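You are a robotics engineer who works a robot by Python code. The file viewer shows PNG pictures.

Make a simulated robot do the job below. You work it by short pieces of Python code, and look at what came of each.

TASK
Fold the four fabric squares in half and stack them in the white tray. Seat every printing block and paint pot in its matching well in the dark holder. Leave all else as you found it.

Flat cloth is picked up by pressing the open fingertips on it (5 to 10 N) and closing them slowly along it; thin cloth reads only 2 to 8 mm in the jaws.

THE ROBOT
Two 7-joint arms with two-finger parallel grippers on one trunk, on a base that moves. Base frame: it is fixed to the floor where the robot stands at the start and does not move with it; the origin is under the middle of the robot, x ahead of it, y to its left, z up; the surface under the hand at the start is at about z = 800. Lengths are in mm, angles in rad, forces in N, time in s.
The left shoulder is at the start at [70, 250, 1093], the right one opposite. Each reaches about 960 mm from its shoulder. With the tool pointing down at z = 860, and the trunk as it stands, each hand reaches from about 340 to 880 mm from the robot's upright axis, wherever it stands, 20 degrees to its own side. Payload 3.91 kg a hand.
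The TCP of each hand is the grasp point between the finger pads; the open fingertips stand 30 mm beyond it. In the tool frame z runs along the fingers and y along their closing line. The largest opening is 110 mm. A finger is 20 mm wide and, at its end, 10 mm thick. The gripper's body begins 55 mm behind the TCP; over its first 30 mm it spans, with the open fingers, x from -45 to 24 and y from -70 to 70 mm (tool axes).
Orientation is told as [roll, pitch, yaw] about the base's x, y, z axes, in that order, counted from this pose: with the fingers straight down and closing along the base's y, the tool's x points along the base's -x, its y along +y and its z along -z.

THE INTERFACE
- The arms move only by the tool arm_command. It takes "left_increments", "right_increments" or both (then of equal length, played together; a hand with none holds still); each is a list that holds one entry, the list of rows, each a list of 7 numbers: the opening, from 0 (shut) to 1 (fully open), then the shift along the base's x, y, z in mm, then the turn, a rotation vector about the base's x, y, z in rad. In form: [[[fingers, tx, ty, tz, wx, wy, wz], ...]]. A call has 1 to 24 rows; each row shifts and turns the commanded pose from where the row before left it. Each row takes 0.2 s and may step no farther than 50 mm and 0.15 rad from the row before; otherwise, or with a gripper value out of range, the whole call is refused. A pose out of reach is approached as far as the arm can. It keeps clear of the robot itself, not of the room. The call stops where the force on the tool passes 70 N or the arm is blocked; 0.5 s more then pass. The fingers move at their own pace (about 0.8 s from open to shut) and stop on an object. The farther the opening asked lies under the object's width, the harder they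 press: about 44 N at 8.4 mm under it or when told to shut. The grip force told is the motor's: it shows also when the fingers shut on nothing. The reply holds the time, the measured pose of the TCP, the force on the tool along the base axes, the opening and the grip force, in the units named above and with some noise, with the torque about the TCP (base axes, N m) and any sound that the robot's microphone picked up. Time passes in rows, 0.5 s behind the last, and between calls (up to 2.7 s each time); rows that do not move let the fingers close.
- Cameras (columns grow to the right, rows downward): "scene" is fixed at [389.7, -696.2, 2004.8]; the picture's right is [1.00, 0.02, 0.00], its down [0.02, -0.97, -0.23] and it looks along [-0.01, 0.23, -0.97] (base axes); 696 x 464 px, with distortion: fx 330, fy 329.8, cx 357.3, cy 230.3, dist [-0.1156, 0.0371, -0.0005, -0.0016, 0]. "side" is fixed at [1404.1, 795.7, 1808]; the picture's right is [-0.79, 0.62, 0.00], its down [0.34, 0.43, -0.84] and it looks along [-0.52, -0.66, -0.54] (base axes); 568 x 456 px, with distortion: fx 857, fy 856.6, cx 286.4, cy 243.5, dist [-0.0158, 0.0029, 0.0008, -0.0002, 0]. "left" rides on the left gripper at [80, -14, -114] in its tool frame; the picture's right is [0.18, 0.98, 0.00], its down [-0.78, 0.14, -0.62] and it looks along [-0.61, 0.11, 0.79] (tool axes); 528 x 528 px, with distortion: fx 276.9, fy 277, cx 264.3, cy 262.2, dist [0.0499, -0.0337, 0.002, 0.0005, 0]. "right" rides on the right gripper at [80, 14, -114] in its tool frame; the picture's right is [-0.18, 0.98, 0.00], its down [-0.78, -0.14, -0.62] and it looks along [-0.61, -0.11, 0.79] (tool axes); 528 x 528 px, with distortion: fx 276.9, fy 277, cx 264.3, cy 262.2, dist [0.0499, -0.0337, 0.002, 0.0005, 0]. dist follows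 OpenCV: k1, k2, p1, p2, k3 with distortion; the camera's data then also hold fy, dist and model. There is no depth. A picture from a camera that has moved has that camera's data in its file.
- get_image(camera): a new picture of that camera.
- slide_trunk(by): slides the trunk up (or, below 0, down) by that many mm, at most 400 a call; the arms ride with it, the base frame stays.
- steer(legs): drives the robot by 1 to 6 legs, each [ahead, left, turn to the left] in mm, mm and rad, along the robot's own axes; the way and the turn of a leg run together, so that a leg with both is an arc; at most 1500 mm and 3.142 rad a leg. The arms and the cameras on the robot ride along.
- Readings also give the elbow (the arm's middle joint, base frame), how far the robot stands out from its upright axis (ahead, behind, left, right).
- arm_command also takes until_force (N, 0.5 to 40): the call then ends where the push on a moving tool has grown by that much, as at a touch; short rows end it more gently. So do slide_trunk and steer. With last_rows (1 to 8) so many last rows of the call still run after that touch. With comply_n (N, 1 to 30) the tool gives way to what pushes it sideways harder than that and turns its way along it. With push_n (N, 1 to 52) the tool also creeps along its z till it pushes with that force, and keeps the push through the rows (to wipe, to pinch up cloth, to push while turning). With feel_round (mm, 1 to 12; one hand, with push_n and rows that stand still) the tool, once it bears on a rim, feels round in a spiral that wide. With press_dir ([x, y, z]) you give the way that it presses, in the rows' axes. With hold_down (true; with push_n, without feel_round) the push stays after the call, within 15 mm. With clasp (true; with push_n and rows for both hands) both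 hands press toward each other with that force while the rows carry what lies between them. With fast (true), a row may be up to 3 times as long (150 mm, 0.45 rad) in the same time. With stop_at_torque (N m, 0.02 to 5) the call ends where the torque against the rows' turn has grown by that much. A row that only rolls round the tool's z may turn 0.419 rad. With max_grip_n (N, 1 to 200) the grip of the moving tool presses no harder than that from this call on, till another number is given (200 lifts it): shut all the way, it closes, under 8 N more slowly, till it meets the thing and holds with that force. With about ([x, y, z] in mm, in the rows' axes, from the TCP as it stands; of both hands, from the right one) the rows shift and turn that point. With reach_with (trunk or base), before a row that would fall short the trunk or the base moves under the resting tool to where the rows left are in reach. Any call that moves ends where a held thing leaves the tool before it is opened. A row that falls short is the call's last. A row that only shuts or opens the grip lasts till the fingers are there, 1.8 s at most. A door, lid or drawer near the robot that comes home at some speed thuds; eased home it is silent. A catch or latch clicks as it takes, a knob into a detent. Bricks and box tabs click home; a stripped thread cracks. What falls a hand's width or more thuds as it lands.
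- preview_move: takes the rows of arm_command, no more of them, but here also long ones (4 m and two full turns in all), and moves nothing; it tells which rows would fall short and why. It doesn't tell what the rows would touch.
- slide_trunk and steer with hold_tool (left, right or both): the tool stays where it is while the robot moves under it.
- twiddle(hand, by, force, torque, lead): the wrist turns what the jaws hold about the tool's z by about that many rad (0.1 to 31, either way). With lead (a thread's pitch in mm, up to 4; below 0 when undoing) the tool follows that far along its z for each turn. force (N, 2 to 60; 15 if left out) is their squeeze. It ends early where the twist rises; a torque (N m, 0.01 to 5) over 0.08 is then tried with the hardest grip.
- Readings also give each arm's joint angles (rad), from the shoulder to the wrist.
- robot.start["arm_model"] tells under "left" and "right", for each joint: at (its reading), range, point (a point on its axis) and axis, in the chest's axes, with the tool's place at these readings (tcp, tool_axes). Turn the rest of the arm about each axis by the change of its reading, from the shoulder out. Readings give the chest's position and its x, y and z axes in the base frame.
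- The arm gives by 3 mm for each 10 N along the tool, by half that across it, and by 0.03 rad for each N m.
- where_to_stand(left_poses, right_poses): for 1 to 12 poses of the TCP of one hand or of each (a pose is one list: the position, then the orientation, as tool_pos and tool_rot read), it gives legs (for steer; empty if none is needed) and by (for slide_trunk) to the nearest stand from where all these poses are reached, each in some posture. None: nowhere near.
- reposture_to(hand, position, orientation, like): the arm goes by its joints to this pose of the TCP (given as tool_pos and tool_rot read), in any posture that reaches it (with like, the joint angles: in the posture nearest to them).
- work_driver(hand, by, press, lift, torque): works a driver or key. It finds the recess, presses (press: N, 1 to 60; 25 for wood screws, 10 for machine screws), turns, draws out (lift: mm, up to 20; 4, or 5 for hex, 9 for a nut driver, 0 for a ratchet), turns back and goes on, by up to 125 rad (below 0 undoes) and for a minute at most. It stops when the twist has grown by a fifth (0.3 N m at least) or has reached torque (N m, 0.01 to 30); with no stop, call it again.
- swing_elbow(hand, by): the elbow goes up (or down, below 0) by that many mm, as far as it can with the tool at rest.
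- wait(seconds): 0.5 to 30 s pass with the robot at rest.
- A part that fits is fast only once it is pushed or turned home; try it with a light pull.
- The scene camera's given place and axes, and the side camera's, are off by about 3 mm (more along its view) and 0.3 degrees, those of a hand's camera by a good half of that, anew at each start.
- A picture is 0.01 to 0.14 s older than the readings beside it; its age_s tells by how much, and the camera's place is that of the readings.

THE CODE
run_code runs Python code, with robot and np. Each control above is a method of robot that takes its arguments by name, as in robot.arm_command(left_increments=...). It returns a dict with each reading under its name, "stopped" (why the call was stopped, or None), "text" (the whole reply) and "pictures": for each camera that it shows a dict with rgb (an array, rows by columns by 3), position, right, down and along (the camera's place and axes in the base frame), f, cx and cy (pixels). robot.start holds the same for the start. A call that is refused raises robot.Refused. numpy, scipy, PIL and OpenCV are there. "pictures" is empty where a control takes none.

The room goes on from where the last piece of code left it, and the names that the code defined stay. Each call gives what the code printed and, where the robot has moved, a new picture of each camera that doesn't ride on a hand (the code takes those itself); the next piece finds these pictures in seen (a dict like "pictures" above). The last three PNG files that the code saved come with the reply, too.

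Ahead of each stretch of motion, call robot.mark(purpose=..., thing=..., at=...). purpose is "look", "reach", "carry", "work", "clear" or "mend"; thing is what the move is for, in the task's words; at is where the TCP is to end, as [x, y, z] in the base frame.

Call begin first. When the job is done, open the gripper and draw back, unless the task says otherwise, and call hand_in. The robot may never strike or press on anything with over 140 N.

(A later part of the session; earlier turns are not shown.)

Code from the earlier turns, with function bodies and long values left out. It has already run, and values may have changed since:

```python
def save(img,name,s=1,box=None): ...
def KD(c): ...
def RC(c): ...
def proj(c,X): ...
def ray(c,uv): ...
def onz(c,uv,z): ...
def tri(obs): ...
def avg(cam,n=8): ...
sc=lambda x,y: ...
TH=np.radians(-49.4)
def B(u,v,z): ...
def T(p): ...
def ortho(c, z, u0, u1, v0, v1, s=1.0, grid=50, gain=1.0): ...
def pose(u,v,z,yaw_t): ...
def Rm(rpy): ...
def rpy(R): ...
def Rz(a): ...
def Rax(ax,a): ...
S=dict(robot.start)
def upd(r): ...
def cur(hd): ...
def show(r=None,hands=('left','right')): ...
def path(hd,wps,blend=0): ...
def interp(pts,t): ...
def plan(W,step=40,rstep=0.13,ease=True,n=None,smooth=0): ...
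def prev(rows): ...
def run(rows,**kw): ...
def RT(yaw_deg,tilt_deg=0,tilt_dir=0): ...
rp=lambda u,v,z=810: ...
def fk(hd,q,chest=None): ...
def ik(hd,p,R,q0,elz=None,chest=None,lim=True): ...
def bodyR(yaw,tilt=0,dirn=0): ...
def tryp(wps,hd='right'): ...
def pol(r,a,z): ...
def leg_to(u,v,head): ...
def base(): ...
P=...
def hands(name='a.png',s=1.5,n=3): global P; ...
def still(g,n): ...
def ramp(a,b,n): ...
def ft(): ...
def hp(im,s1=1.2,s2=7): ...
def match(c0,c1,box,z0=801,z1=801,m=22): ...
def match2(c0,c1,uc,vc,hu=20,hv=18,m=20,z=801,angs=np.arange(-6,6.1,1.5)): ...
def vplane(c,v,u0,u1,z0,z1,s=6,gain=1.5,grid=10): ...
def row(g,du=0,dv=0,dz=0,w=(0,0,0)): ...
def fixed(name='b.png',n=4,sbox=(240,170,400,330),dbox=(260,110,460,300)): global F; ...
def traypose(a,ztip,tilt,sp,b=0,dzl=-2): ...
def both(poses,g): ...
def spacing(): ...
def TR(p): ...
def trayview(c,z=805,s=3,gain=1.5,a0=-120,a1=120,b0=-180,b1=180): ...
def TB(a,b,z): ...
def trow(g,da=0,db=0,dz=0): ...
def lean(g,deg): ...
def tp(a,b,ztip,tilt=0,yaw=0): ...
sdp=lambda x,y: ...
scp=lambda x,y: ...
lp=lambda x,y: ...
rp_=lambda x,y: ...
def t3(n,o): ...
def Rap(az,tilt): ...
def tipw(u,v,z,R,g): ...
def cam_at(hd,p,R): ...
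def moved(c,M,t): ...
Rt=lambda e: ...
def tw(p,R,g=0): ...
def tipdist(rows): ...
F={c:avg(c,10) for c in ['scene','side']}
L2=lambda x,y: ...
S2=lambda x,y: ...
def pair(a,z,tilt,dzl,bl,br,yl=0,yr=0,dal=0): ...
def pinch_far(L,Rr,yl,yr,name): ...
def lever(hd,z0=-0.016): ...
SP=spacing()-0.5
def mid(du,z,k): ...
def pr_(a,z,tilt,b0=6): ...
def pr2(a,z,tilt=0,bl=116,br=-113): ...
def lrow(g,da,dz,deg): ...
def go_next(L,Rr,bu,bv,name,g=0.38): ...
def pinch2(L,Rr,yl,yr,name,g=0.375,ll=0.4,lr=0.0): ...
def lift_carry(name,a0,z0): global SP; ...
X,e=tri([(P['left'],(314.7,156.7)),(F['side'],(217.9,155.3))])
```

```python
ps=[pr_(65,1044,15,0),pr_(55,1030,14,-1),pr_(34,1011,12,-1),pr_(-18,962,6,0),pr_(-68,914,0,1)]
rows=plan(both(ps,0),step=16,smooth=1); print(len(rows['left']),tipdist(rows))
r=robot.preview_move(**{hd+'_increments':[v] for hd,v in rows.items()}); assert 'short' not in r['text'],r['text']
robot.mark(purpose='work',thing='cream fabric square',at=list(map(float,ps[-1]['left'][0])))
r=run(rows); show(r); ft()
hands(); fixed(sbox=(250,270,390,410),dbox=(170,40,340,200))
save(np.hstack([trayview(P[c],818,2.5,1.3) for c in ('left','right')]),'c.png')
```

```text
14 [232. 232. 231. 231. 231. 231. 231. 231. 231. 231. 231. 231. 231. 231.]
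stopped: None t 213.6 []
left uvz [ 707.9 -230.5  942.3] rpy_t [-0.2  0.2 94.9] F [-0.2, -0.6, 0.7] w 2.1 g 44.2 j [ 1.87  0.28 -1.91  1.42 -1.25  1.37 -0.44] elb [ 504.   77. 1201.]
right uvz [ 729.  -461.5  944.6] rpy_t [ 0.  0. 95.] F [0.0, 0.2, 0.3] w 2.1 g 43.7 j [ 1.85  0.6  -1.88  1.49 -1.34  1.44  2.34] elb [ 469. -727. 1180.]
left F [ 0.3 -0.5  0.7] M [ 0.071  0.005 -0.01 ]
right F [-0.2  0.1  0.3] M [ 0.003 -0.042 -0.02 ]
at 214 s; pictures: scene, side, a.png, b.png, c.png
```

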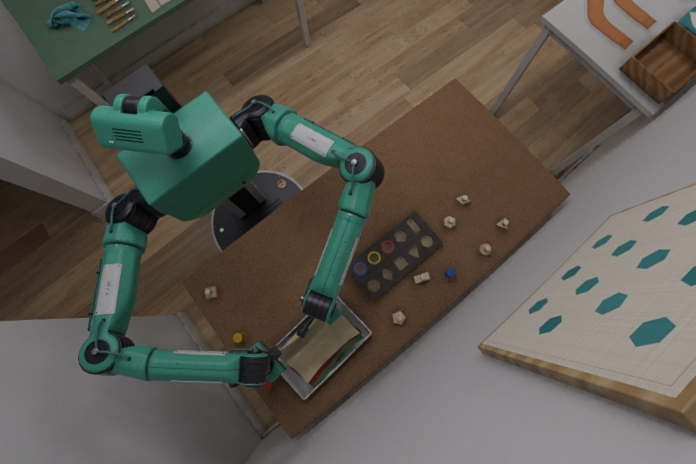

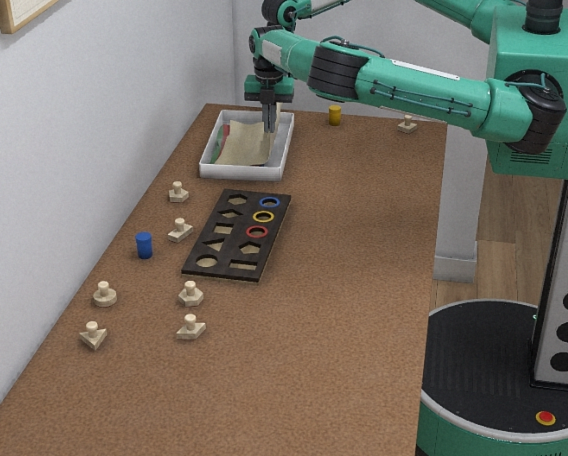

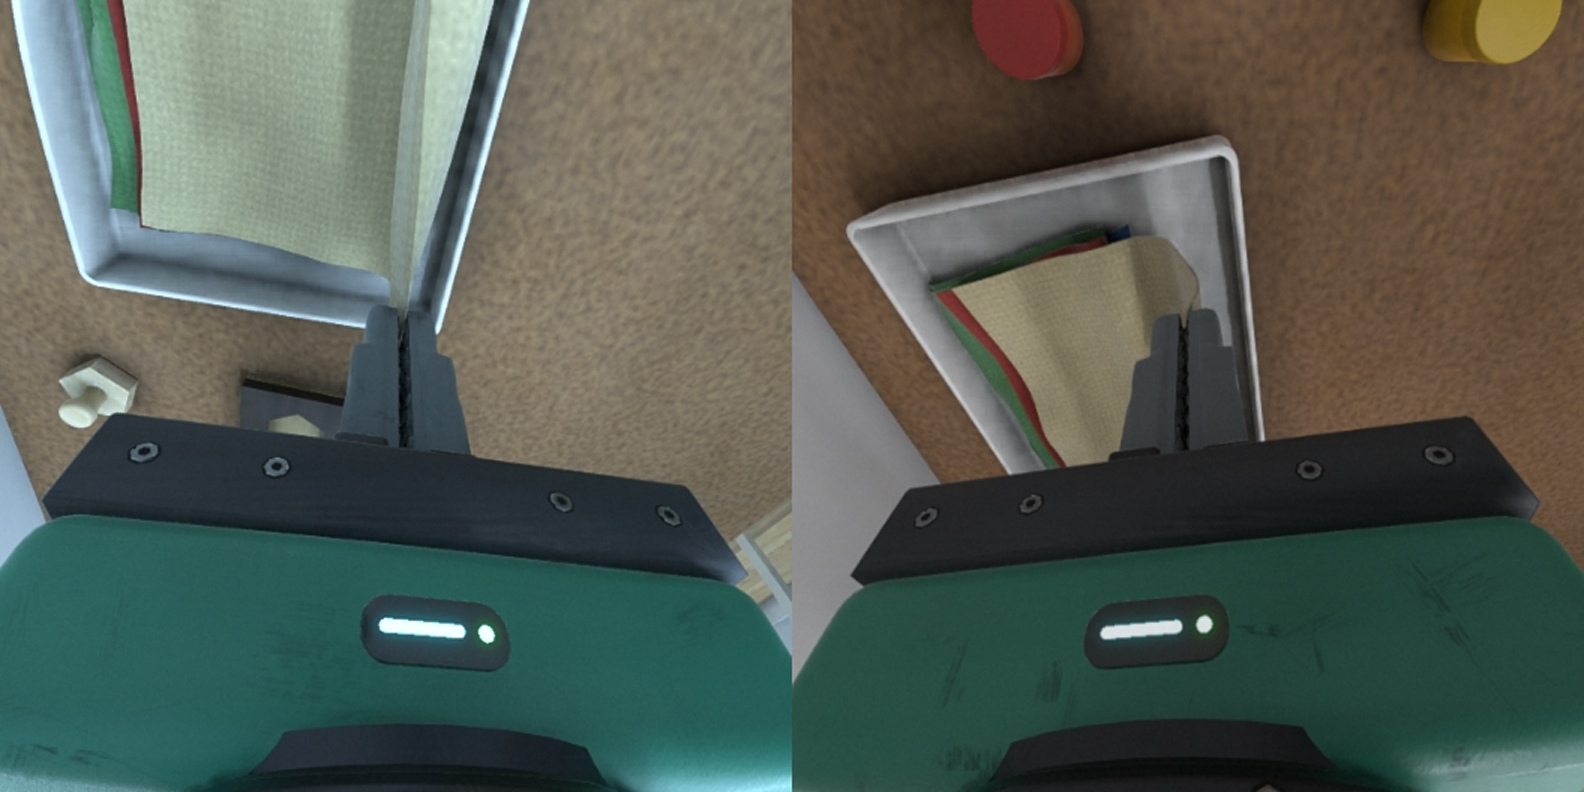

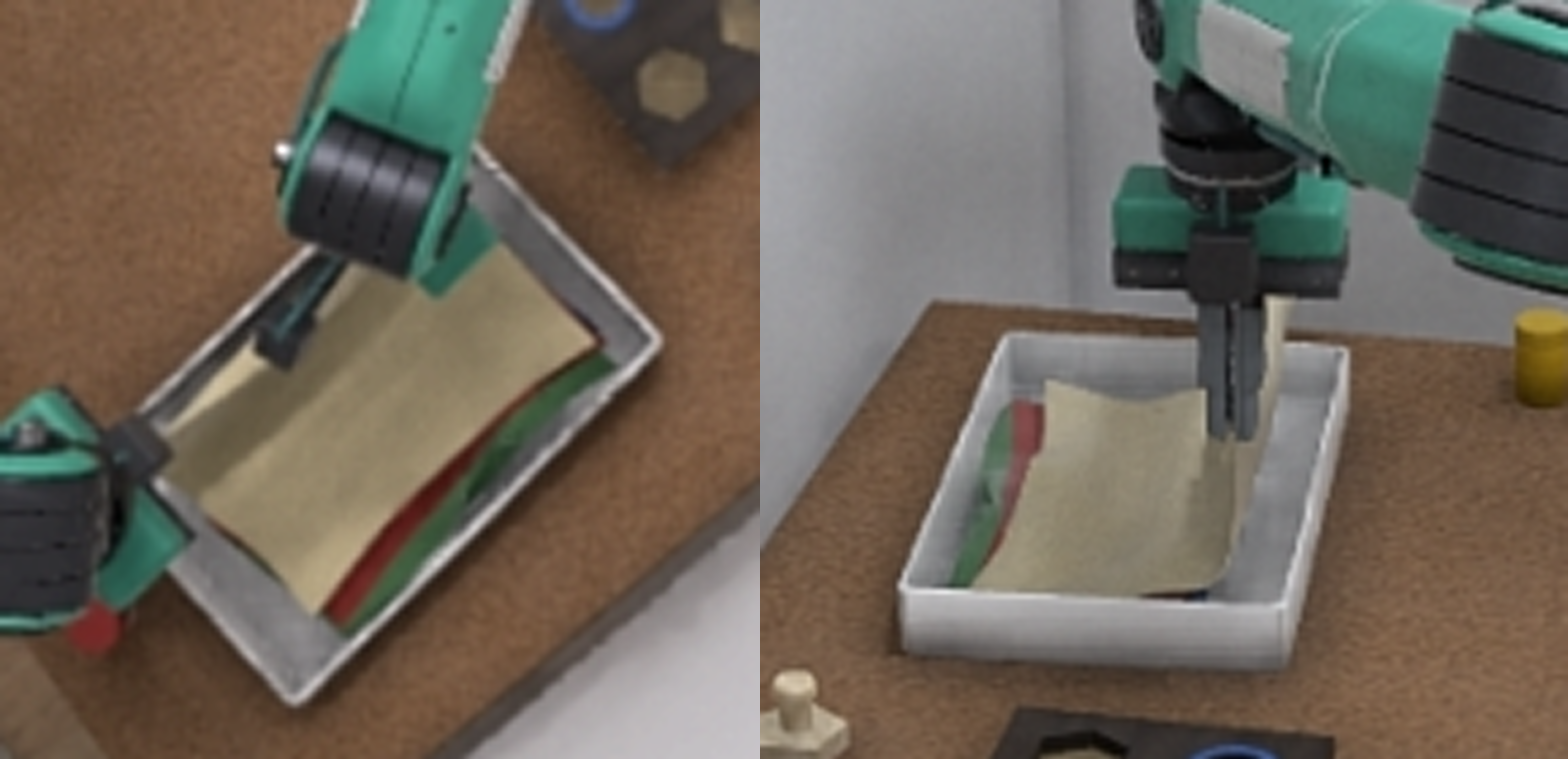

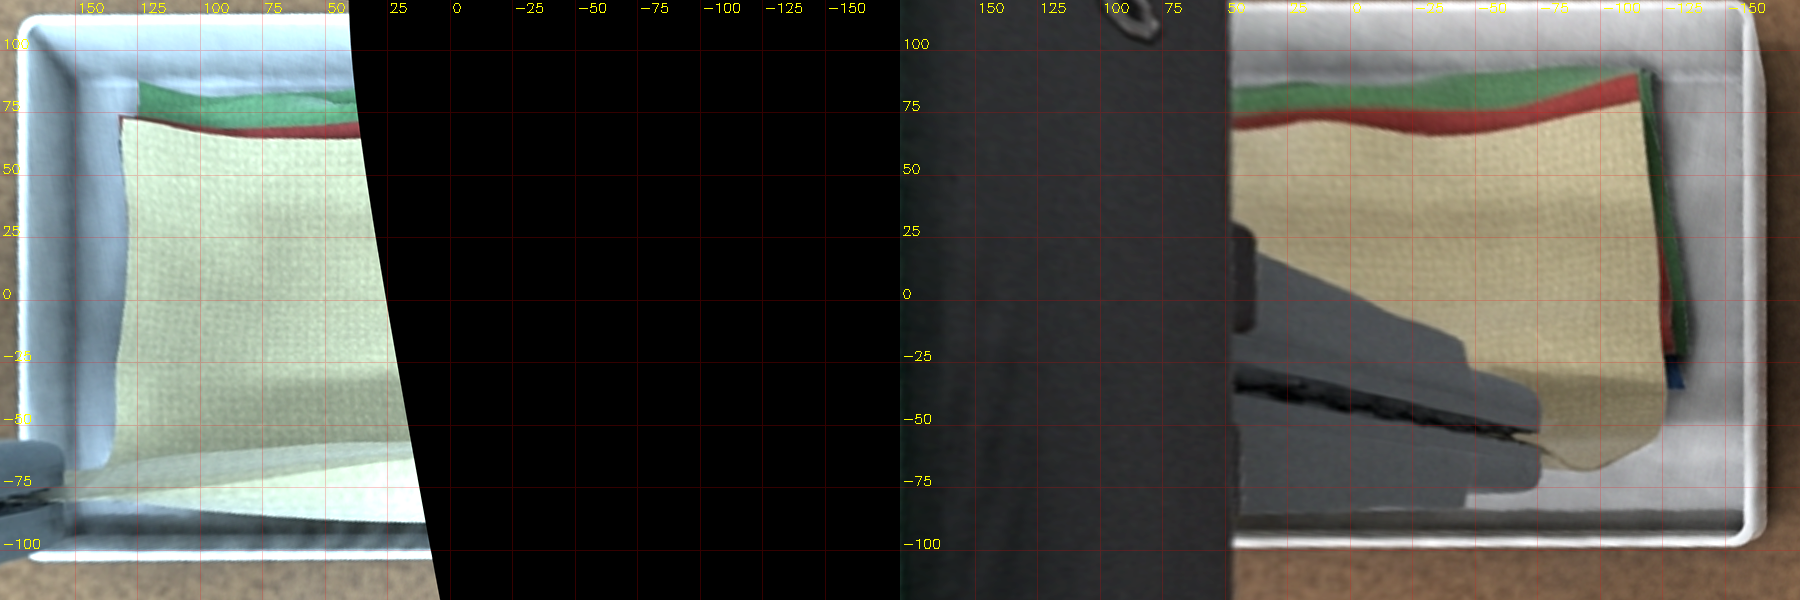

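```python
def pr3(a,z,tilt,bl,br,dal): return pair(a,z,tilt,-2,bl,br,dal=dal)
ps=[pr3(-37,908,0,118,-113,-1),pr3(5,889,0,119,-112,-2),pr3(36,863,0,121,-110,-3),pr3(51,839,0,122,-109,-4),pr3(46,825,-0.5,122,-109,-4)]
rows=plan(both(ps,0),step=14,smooth=1); print(len(rows['left']),tipdist(rows))
r=robot.preview_move(**{hd+'_increments':[v] for hd,v in rows.items()}); assert 'short' not in r['text'],r['text']
robot.mark(purpose='work',thing='cream fabric square',at=list(map(float,ps[-1]['left'][0])))
r=run(rows); show(r); ft()
hands(); fixed(sbox=(250,270,390,410),dbox=(170,40,340,200))
save(np.hstack([trayview(P[c],819,2.5,1.3) for c in ('left','right')]),'c.png')
```

```text
13 [232. 231. 231. 231. 231. 231. 231. 231. 231. 231. 231. 231. 231.]
stopped: None t 216.7 []
left uvz [ 817.7 -216.1  853.6] rpy_t [ 0.5  0.1 95.2] F [-0.4, -0.9, 0.9] w 2.1 g 43.7 j [ 1.66  0.12 -1.92  0.9  -1.28  1.36 -0.76] elb [ 530.   11. 1119.]
right uvz [ 841.7 -444.9  855.7] rpy_t [ 0.7  0.  95. ] F [0.1, 0.6, 0.6] w 2.1 g 44.1 j [ 1.64  0.32 -1.89  0.92 -1.33  1.39  2.06] elb [ 523. -626. 1115.]
left F [ 0.4 -0.9  0.9] M [ 0.104  0.029 -0.02 ]
right F [-0.4  0.5  0.6] M [-0.044 -0.067 -0.02 ]
at 217 s; pictures: scene, side, a.png, b.png, c.png
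```

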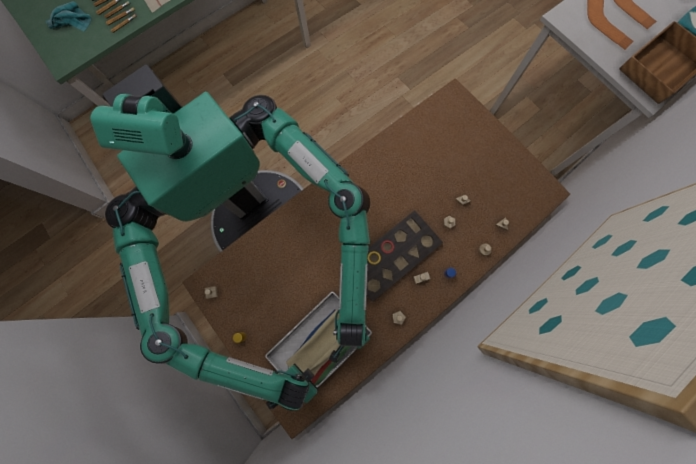

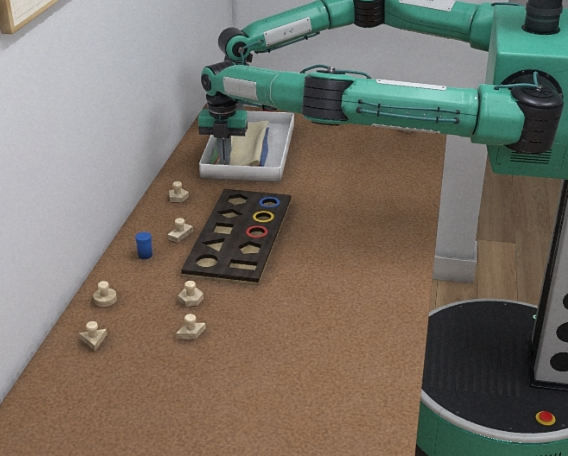

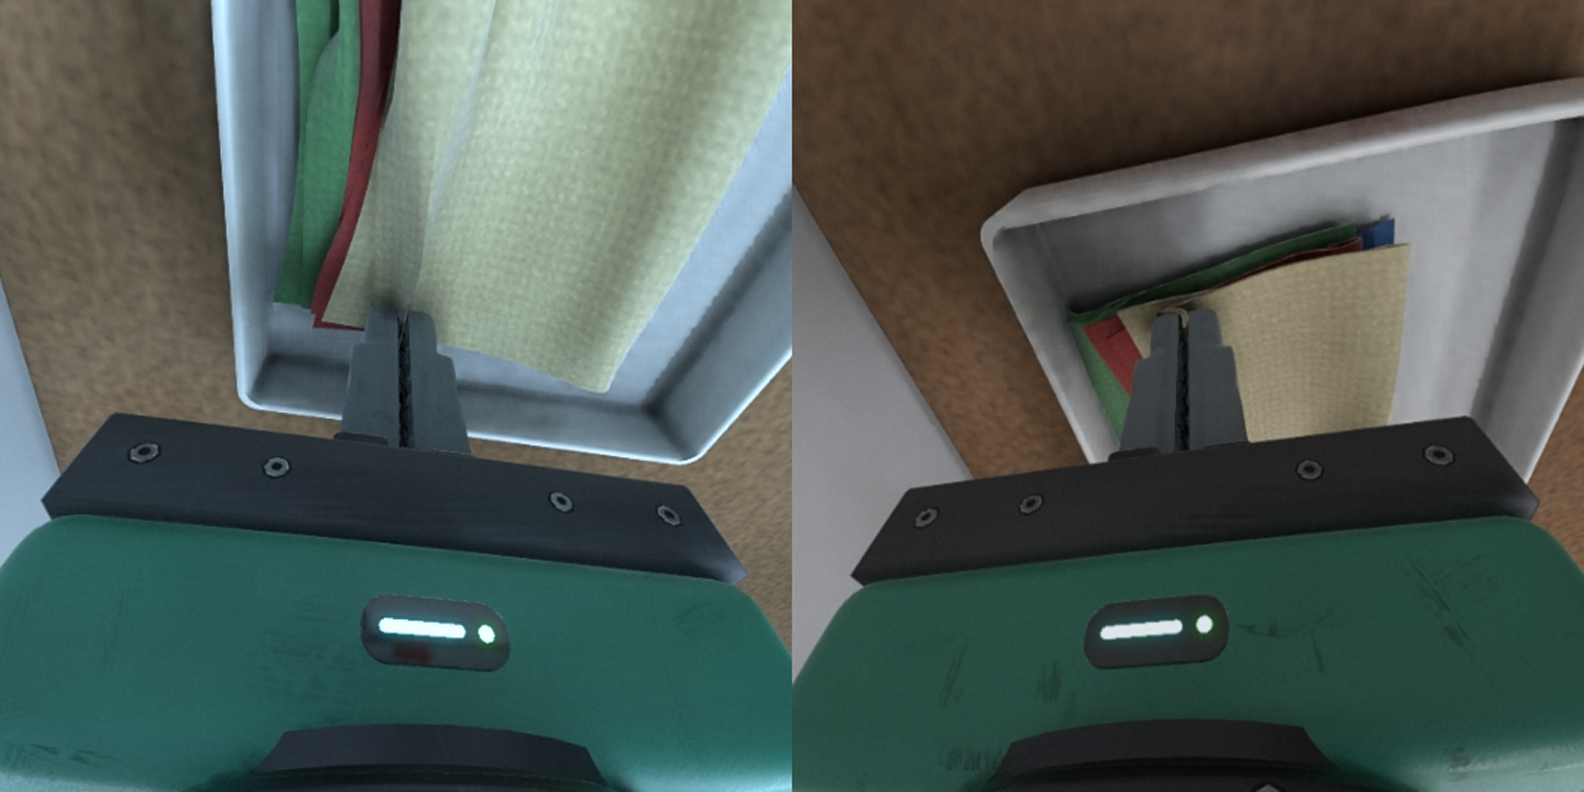

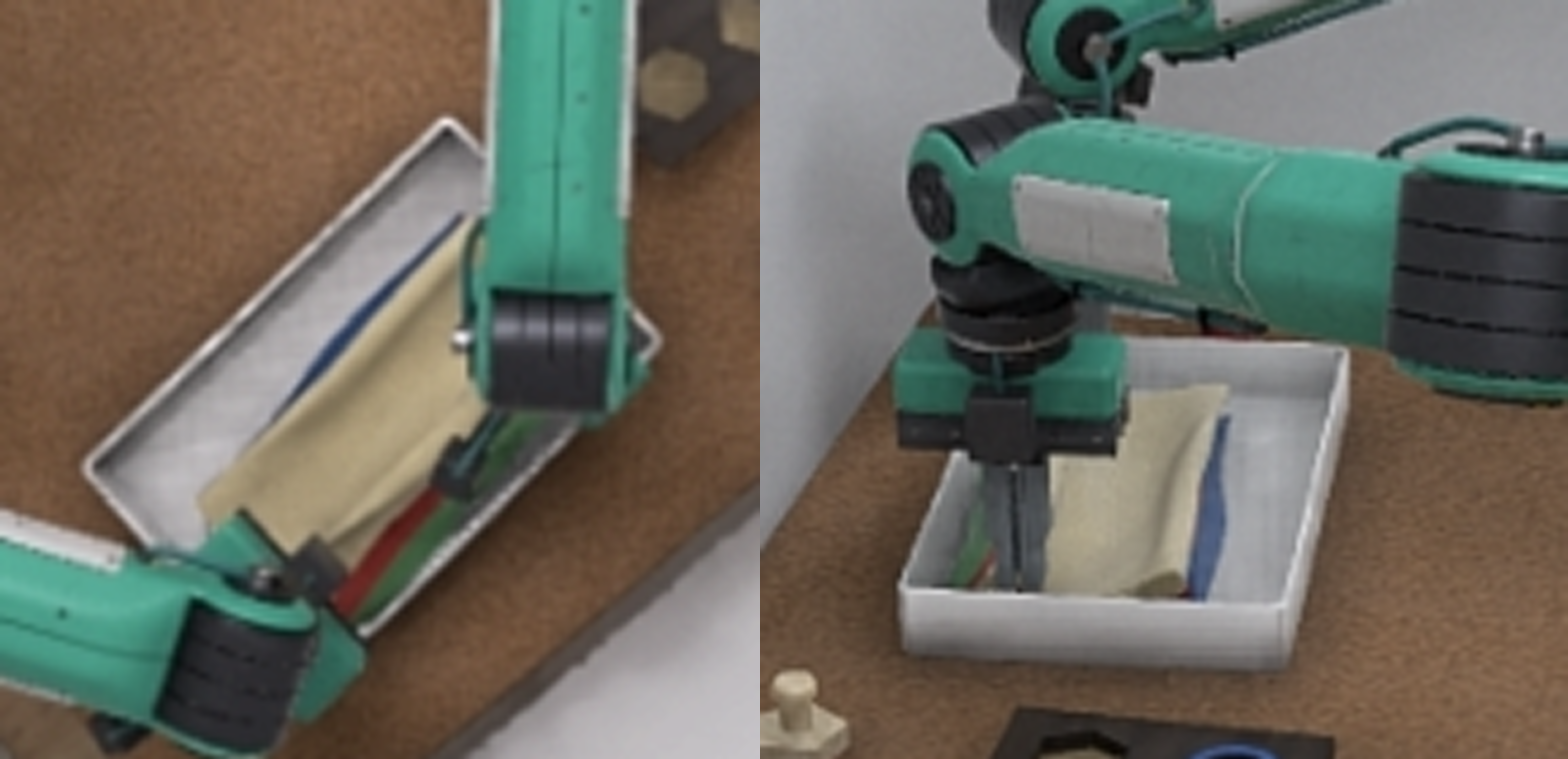

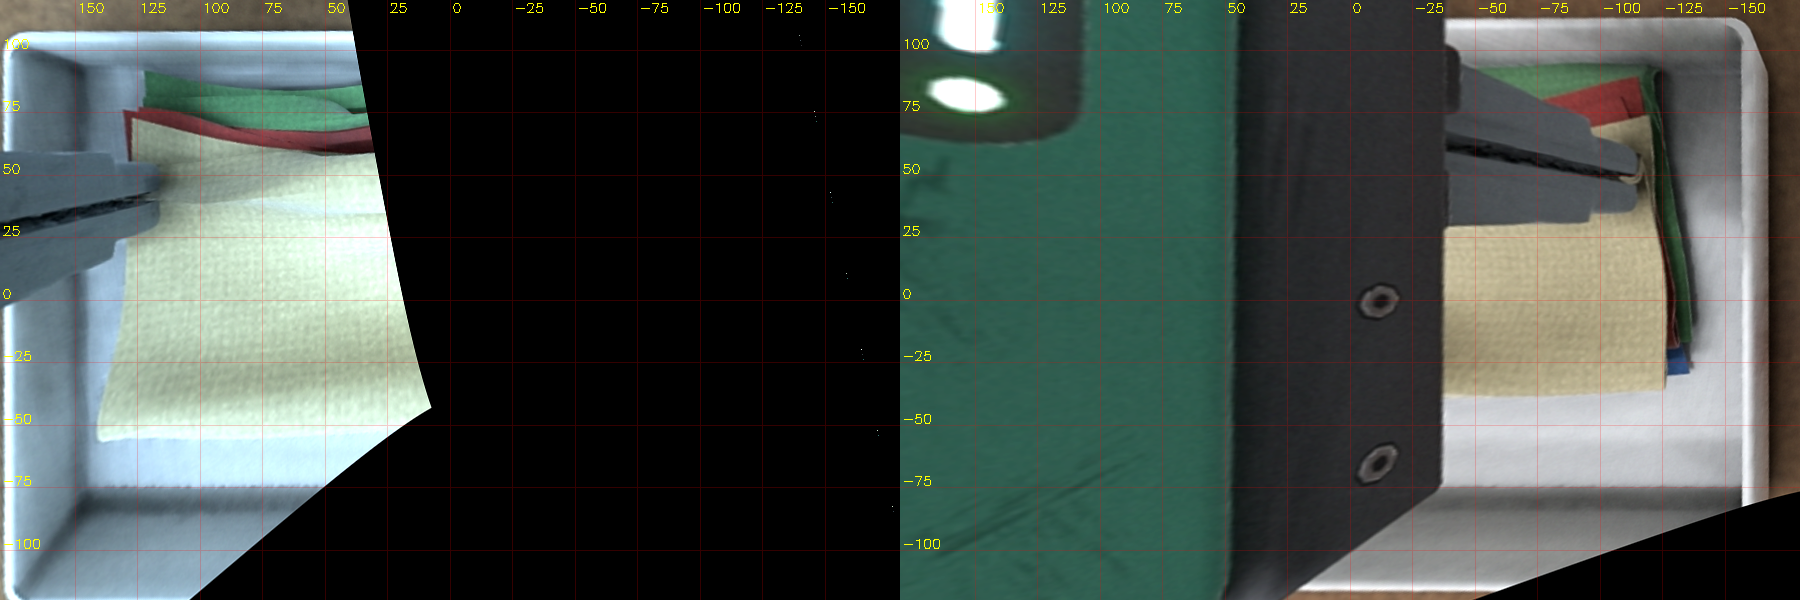

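```python
robot.mark(purpose='work',thing='cream fabric square',at=list(map(float,cur('left')[0]-[0,0,10])))
rl=[lrow(0,-0.4,-5,0.1),lrow(0,-0.4,-3.5,0.1),lrow(0,-0.3,-2,0.0),trow(0),trow(0),trow(0)]
rr=[lrow(0,-1,-4.5,0.0),lrow(0,-1,-3,0.0),lrow(0,-0.5,-2,0.0),trow(0),trow(0),trow(0)]
r=run({'left':rl,'right':rr}); show(r); ft()
```

```text
stopped: None t 217.9 []
left uvz [ 816.3 -216.2  843.1] rpy_t [ 0.8 -0.2 95.2] F [-0.6, -1.5, 2.8] w 2.1 g 44.1 j [ 1.64  0.11 -1.93  0.89 -1.29  1.36 -0.76] elb [ 530.   10. 1113.]
right uvz [ 839.5 -444.9  847.2] rpy_t [ 0.7  0.  95.1] F [-0.4, 1.1, 3.3] w 2.1 g 44.0 j [ 1.63  0.32 -1.89  0.93 -1.34  1.38  2.06] elb [ 521. -627. 1111.]
left F [ 0.7 -1.4  2.8] M [ 0.078 -0.001 -0.01 ]
right F [-1.1  0.4  3.3] M [ 0.027 -0.076  0.   ]
at 218 s; pictures: scene, side
```

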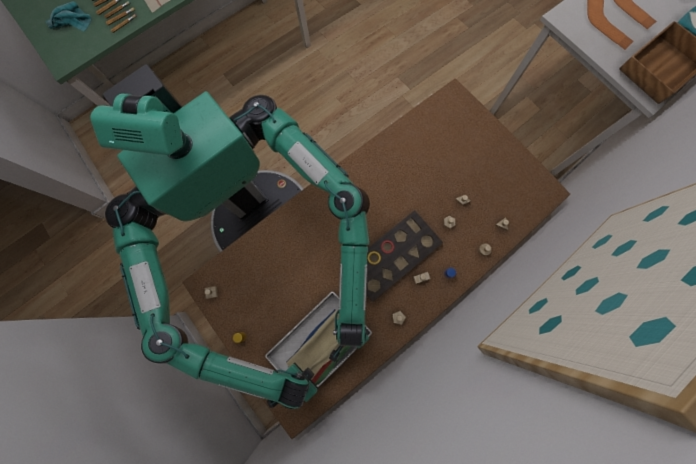

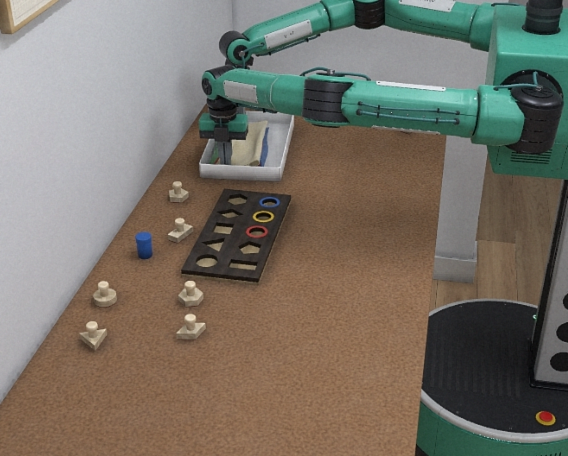

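```python
gs=(0.07,0.11,0.15,0.19,0.23,0.27)
rl=[trow(g,1.8) for g in gs]+[trow(0.27)]
rr=[trow(g,1.4) for g in gs]+[trow(0.27)]
r=run({'left':rl,'right':rr}); show(r); ft()
hands(); fixed(sbox=(250,270,390,410),dbox=(170,40,340,200))
save(np.hstack([trayview(P[c],819,2.5,1.3) for c in ('left','right')]),'c.png')
```

```text
stopped: None t 219.5 []
left uvz [ 827.4 -215.5  843.1] rpy_t [ 1.1 -0.2 94.9] F [-0.9, -0.4, 2.7] w 29.8 g 0.1 j [ 1.62  0.08 -1.92  0.81 -1.28  1.38 -0.81] elb [ 531.   -3. 1108.]
right uvz [ 847.2 -444.7  846.3] rpy_t [ 0.6 -0.1 95. ] F [-0.6, 1.2, 2.3] w 29.5 g 0.1 j [ 1.62  0.3  -1.89  0.88 -1.33  1.38  2.04] elb [ 524. -619. 1107.]
left F [-0.3 -0.9  2.7] M [ 0.101  0.072 -0.02 ]
right F [-1.3  0.3  2.3] M [ 0.009 -0.021  0.   ]
at 220 s; pictures: scene, side, a.png, b.png, c.png
```

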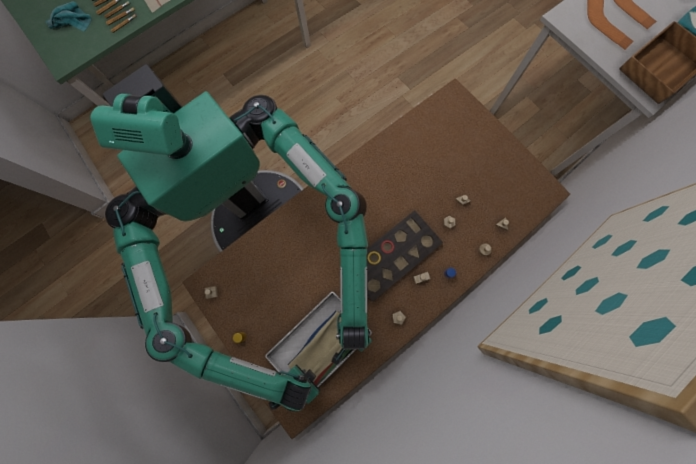

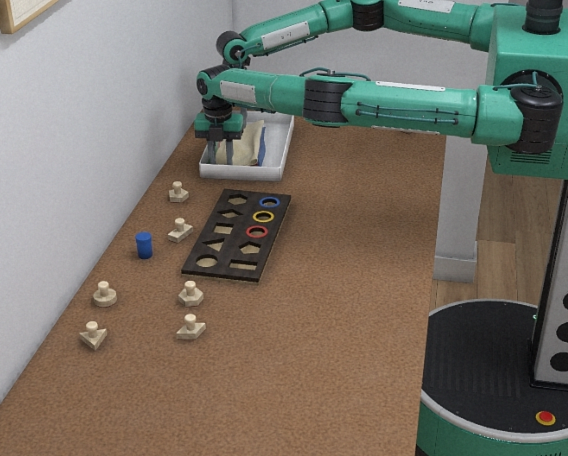

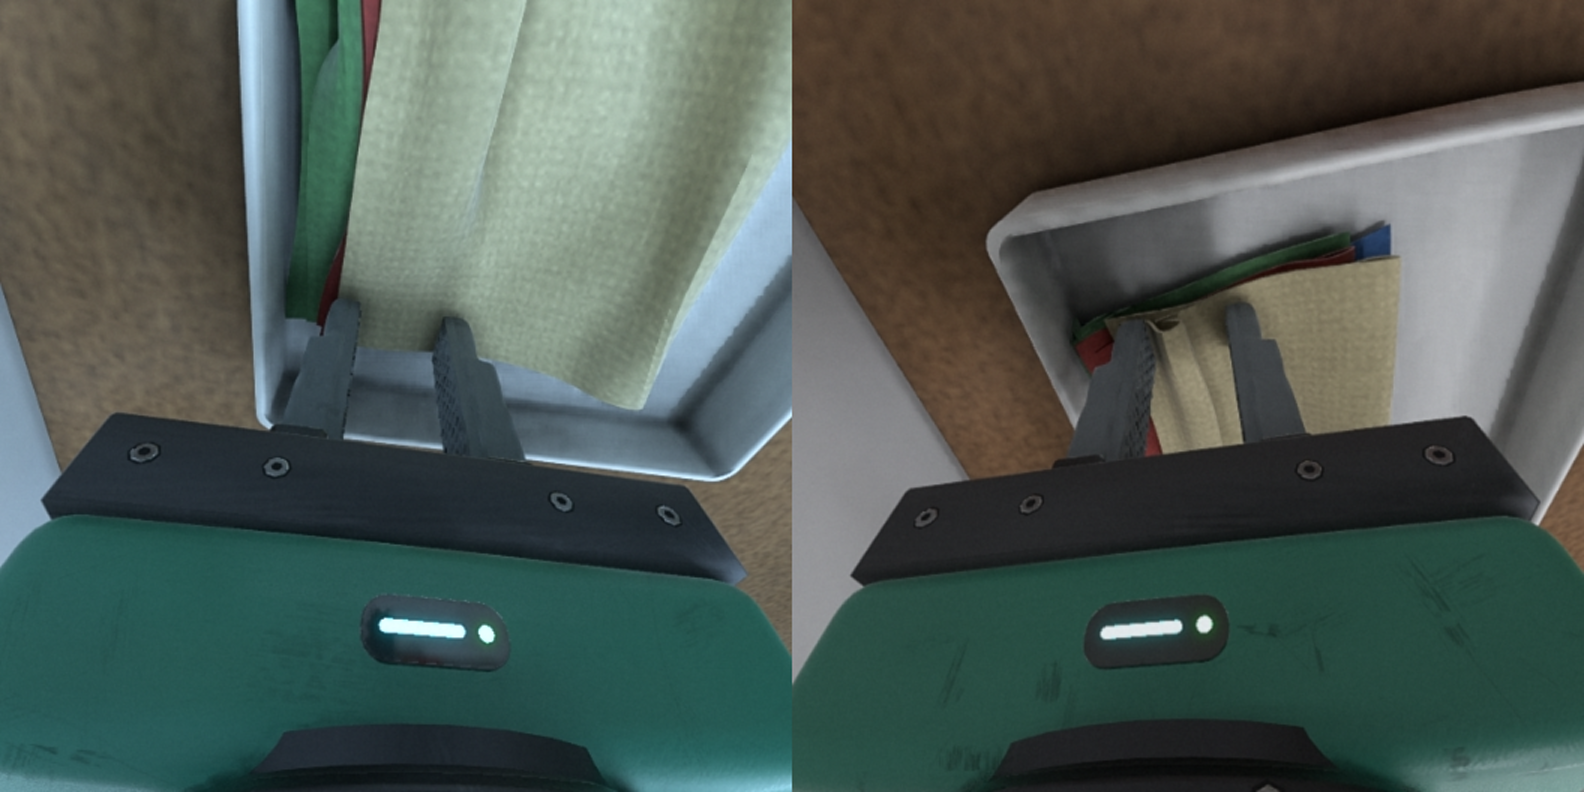

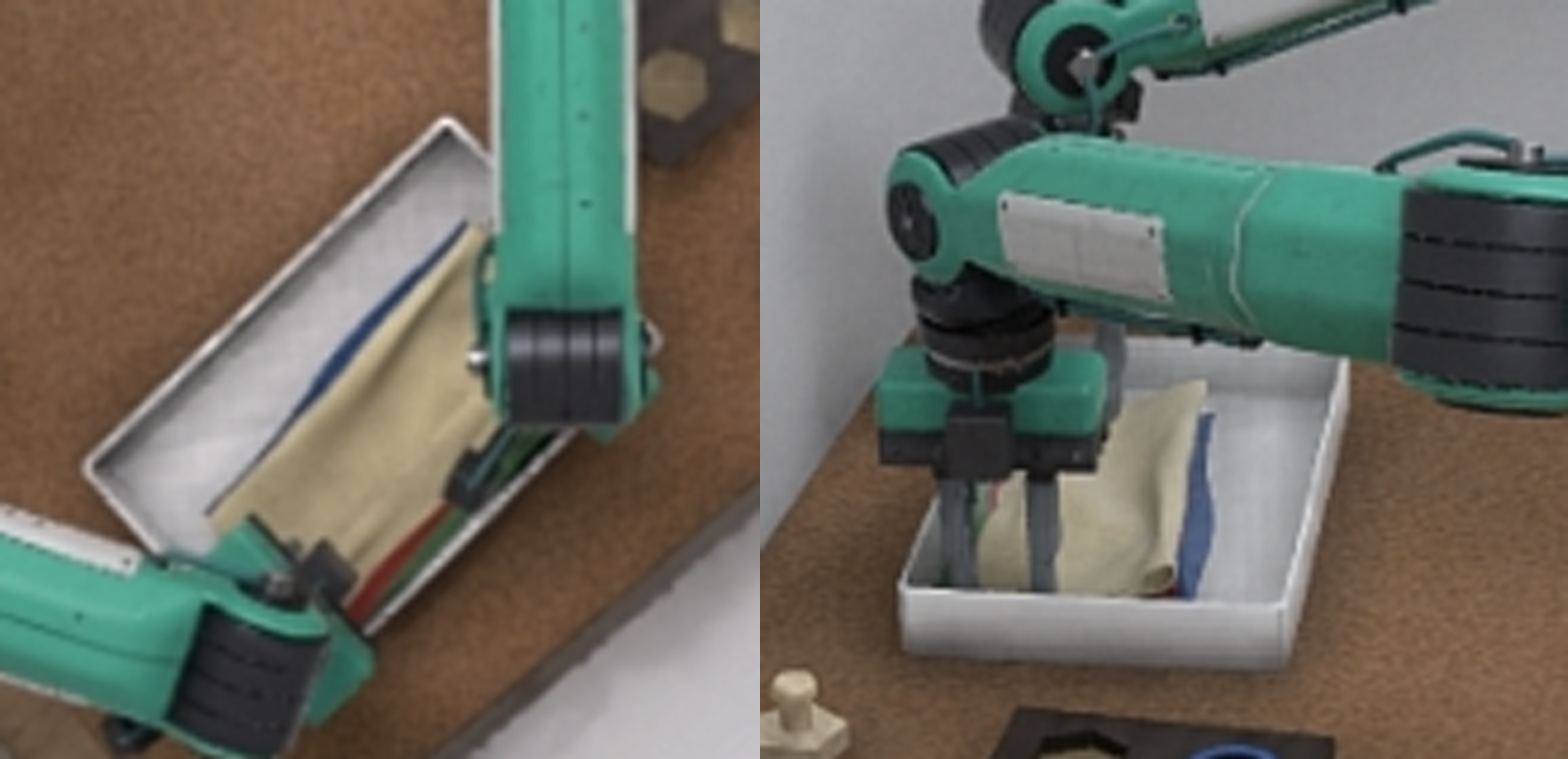

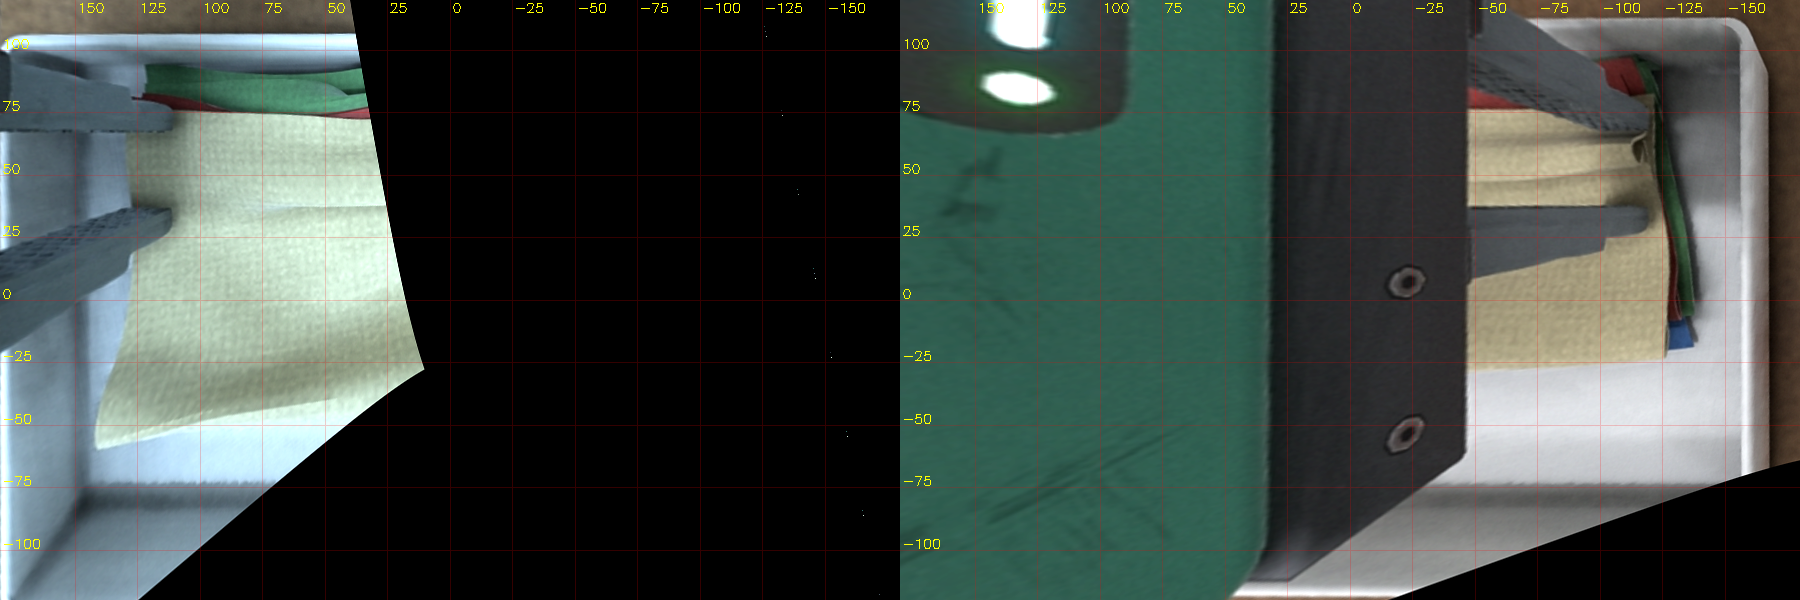

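```python
def chest_at(u,v,dh=0):
    x,y,h0=S['robot x, y, heading']; M=Rz(TH+np.radians(dh)-h0)
    cp=np.array(S['chest position']); cR=np.array(S['chest axes']).T
    return (B(u,v,0)+M@(cp-np.array([x,y,0])), M@cR)
def chk(hd,u,v,z,yaw,ch):
    q,e,el=ik(hd,B(u,v,z),RT(yaw),S[hd+'_joint angles'],chest=ch)
    return q.round(2),round(e,1),T(el).round()
ch=chest_at(110,-120)
for n,hd,u,v,yaw in [('redw','right',677,58,120),('yelw','right',677,-6,120),('sqw','right',755,58,120),('yel','right',600,-547,120),('sq','right',402,-543,150),
  ('pent','left',898,-71,90),('rect','left',842,84,90),('blue','left',893,169,90),('hex','left',753,305,90),('dia','left',721,408,90),('circ','left',917,335,90),('tri','left',893,467,90),('bluew','left',677,-69,60),('hexw','left',755,-69,60),('rectw','left',677,185,60)]:
    for z in (855,920): print(n,z,chk(hd,u,v,z,yaw,ch))
F={c:avg(c,12) for c in ['scene','side']}
save(np.hstack([ortho(F['scene'],822,620,970,-130,540,1.3,50,1.6),ortho(F['side'],815,620,970,-130,540,1.3,50,1.2)]),'b.png')
```

```text
redw 855 (array([ 1.67, -0.16, -1.84,  1.22, -1.38,  1.34,  2.38]), np.float64(0.0), array([ 574., -289., 1126.]))
redw 920 (array([ 1.76, -0.15, -1.78,  1.22, -1.31,  1.41,  2.38]), np.float64(0.0), array([ 570., -293., 1163.]))
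yelw 855 (array([ 1.69,  0.  , -1.85,  1.4 , -1.4 ,  1.32,  2.4 ]), np.float64(0.0), array([ 582., -353., 1134.]))
yelw 920 (array([ 1.78,  0.01, -1.79,  1.41, -1.33,  1.39,  2.39]), np.float64(0.0), array([ 576., -357., 1171.]))
sqw 855 (array([ 1.62, -0.25, -1.84,  0.87, -1.34,  1.39,  2.13]), np.float64(0.0), array([ 567., -255., 1108.]))
sqw 920 (array([ 1.72, -0.24, -1.8 ,  0.88, -1.3 ,  1.46,  2.13]), np.float64(0.0), array([ 565., -258., 1144.]))
yel 855 (array([ 1.74,  1.32, -1.9 ,  1.99, -1.6 ,  1.4 ,  1.7 ]), np.float64(0.0), array([ 299., -754., 1107.]))
yel 920 (array([ 1.83,  1.33, -1.82,  1.99, -1.51,  1.55,  1.7 ]), np.float64(0.0), array([ 293., -755., 1118.]))
sq 855 (array([ 1.58,  1.81, -1.77,  2.5 , -1.72,  1.46,  1.22]), np.float64(0.0), array([ 107., -763., 1089.]))
sq 920 (array([ 1.73,  1.82, -1.64,  2.51, -1.53,  1.65,  1.21]), np.float64(0.0), array([ 105., -763., 1079.]))
pent 855 (array([ 1.61,  0.02, -1.91,  0.65, -1.28,  1.4 , -0.97]), np.float64(0.0), array([ 585.,  119., 1101.]))
pent 920 (array([ 1.7 ,  0.03, -1.88,  0.66, -1.25,  1.48, -0.97]), np.float64(0.0), array([ 583.,  122., 1136.]))
rect 855 (array([ 1.7 ,  0.47, -1.95,  1.19, -1.34,  1.32, -0.9 ]), np.float64(0.0), array([ 549.,  293., 1133.]))
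rect 920 (array([ 1.79,  0.48, -1.92,  1.2 , -1.3 ,  1.41, -0.9 ]), np.float64(0.0), array([ 543.,  296., 1163.]))
blue 855 (array([ 1.66,  0.46, -1.94,  0.9 , -1.31,  1.36, -1.17]), np.float64(0.0), array([ 551.,  292., 1116.]))
blue 920 (array([ 1.74,  0.47, -1.92,  0.91, -1.29,  1.46, -1.17]), np.float64(0.0), array([ 546.,  294., 1147.]))
hex 855 (array([ 1.77,  0.97, -2.  ,  1.48, -1.43,  1.32, -1.1 ]), np.float64(0.0), array([ 423.,  449., 1132.]))
hex 920 (array([ 1.86,  0.98, -1.96,  1.48, -1.4 ,  1.45, -1.11]), np.float64(0.0), array([ 415.,  452., 1153.]))
dia 855 (array([ 1.78,  1.14, -1.99,  1.44, -1.45,  1.36, -1.3 ]), np.float64(0.0), array([ 367.,  486., 1121.]))
dia 920 (array([ 1.87,  1.15, -1.94,  1.45, -1.44,  1.49, -1.3 ]), np.float64(0.0), array([ 360.,  487., 1138.]))
circ 855 (array([ 1.57,  0.46, -1.9 ,  0.41, -1.27,  1.44, -1.64]), np.float64(0.0), array([ 551.,  291., 1087.]))
circ 920 (array([ 1.67,  0.47, -1.91,  0.43, -1.27,  1.53, -1.63]), np.float64(0.0), array([ 549.,  295., 1120.]))
tri 855 (array([ 1.52,  0.49, -1.9 ,  0.1 , -1.22,  1.45, -1.96]), np.float64(10.7), array([ 546.,  302., 1068.]))
tri 920 (array([ 1.62,  0.49, -1.96,  0.1 , -1.2 ,  1.54, -1.96]), np.float64(9.8), array([ 546.,  302., 1101.]))
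bluew 855 (array([ 1.75,  0.39, -1.93,  1.72, -1.44,  1.27, -0.81]), np.float64(0.0), array([ 557.,  265., 1153.]))
bluew 920 (array([ 1.83,  0.41, -1.86,  1.73, -1.36,  1.36, -0.83]), np.float64(0.0), array([ 548.,  271., 1184.]))
hexw 855 (array([ 1.72,  0.32, -1.92,  1.44, -1.39,  1.3 , -1.02]), np.float64(0.0), array([ 568.,  236., 1141.]))
hexw 920 (array([ 1.8 ,  0.33, -1.86,  1.45, -1.33,  1.39, -1.03]), np.float64(0.0), array([ 561.,  241., 1173.]))
rectw 855 (array([ 1.8 ,  0.95, -1.99,  1.84, -1.51,  1.31, -1.23]), np.float64(0.0), array([ 429.,  444., 1140.]))
rectw 920 (array([ 1.88,  0.96, -1.92,  1.85, -1.43,  1.43, -1.24]), np.float64(0.0), array([ 420.,  447., 1158.]))
at 220 s; pictures: b.png
```

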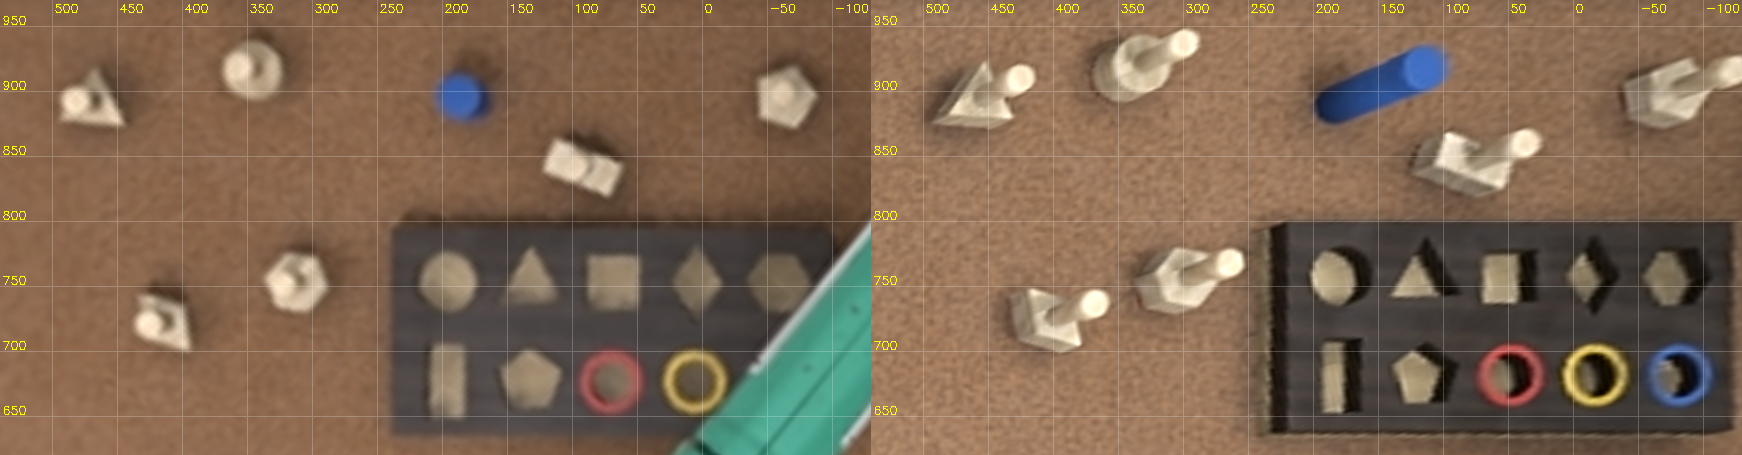

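```python
pl,Rl=cur('left'); pr,Rr0=cur('right')
robot.mark(purpose='clear',thing='cream fabric square',at=list(map(float,pl+[0,0,85])))
W={'left':[(pl+[0,0,25],Rl,0.27),(pl+B(-5,-3,60),Rl,0.35),(B(822,-222,935),RT(92),0.42)],
   'right':[(pr+[0,0,25],Rr0,0.27),(pr+B(-12,-20,75),RT(100),0.4),(B(787,-553,935),RT(112),0.55)]}
rows=plan(W,step=28,smooth=1); r=robot.preview_move(**{hd+'_increments':[v] for hd,v in rows.items()}); assert 'short' not in r['text'],r['text']
r=run(rows); show(r)
hands(n=5); fixed(sbox=(250,270,390,410),dbox=(170,40,340,200))
save(np.hstack([trayview(P[c],819,2.5,1.3) for c in ('left','right')]),'c.png')
```

```text
stopped: None t 221.9 []
left uvz [ 822.6 -221.8  934.4] rpy_t [-0.6  0.  92.2] F [-0.3, -0.7, 0.9] w 46.9 g 0.1 j [ 1.77  0.11 -1.91  0.88 -1.23  1.45 -0.82] elb [ 525.    6. 1163.]
right uvz [ 787.  -553.   934.2] rpy_t [-1.000e-01  2.000e-01  1.122e+02] F [0.2, 0.1, 0.3] w 61.6 g 0.1 j [ 1.8   0.64 -1.88  1.26 -1.35  1.46  1.78] elb [ 464. -740. 1163.]
at 222 s; pictures: scene, side, a.png, b.png, c.png
```

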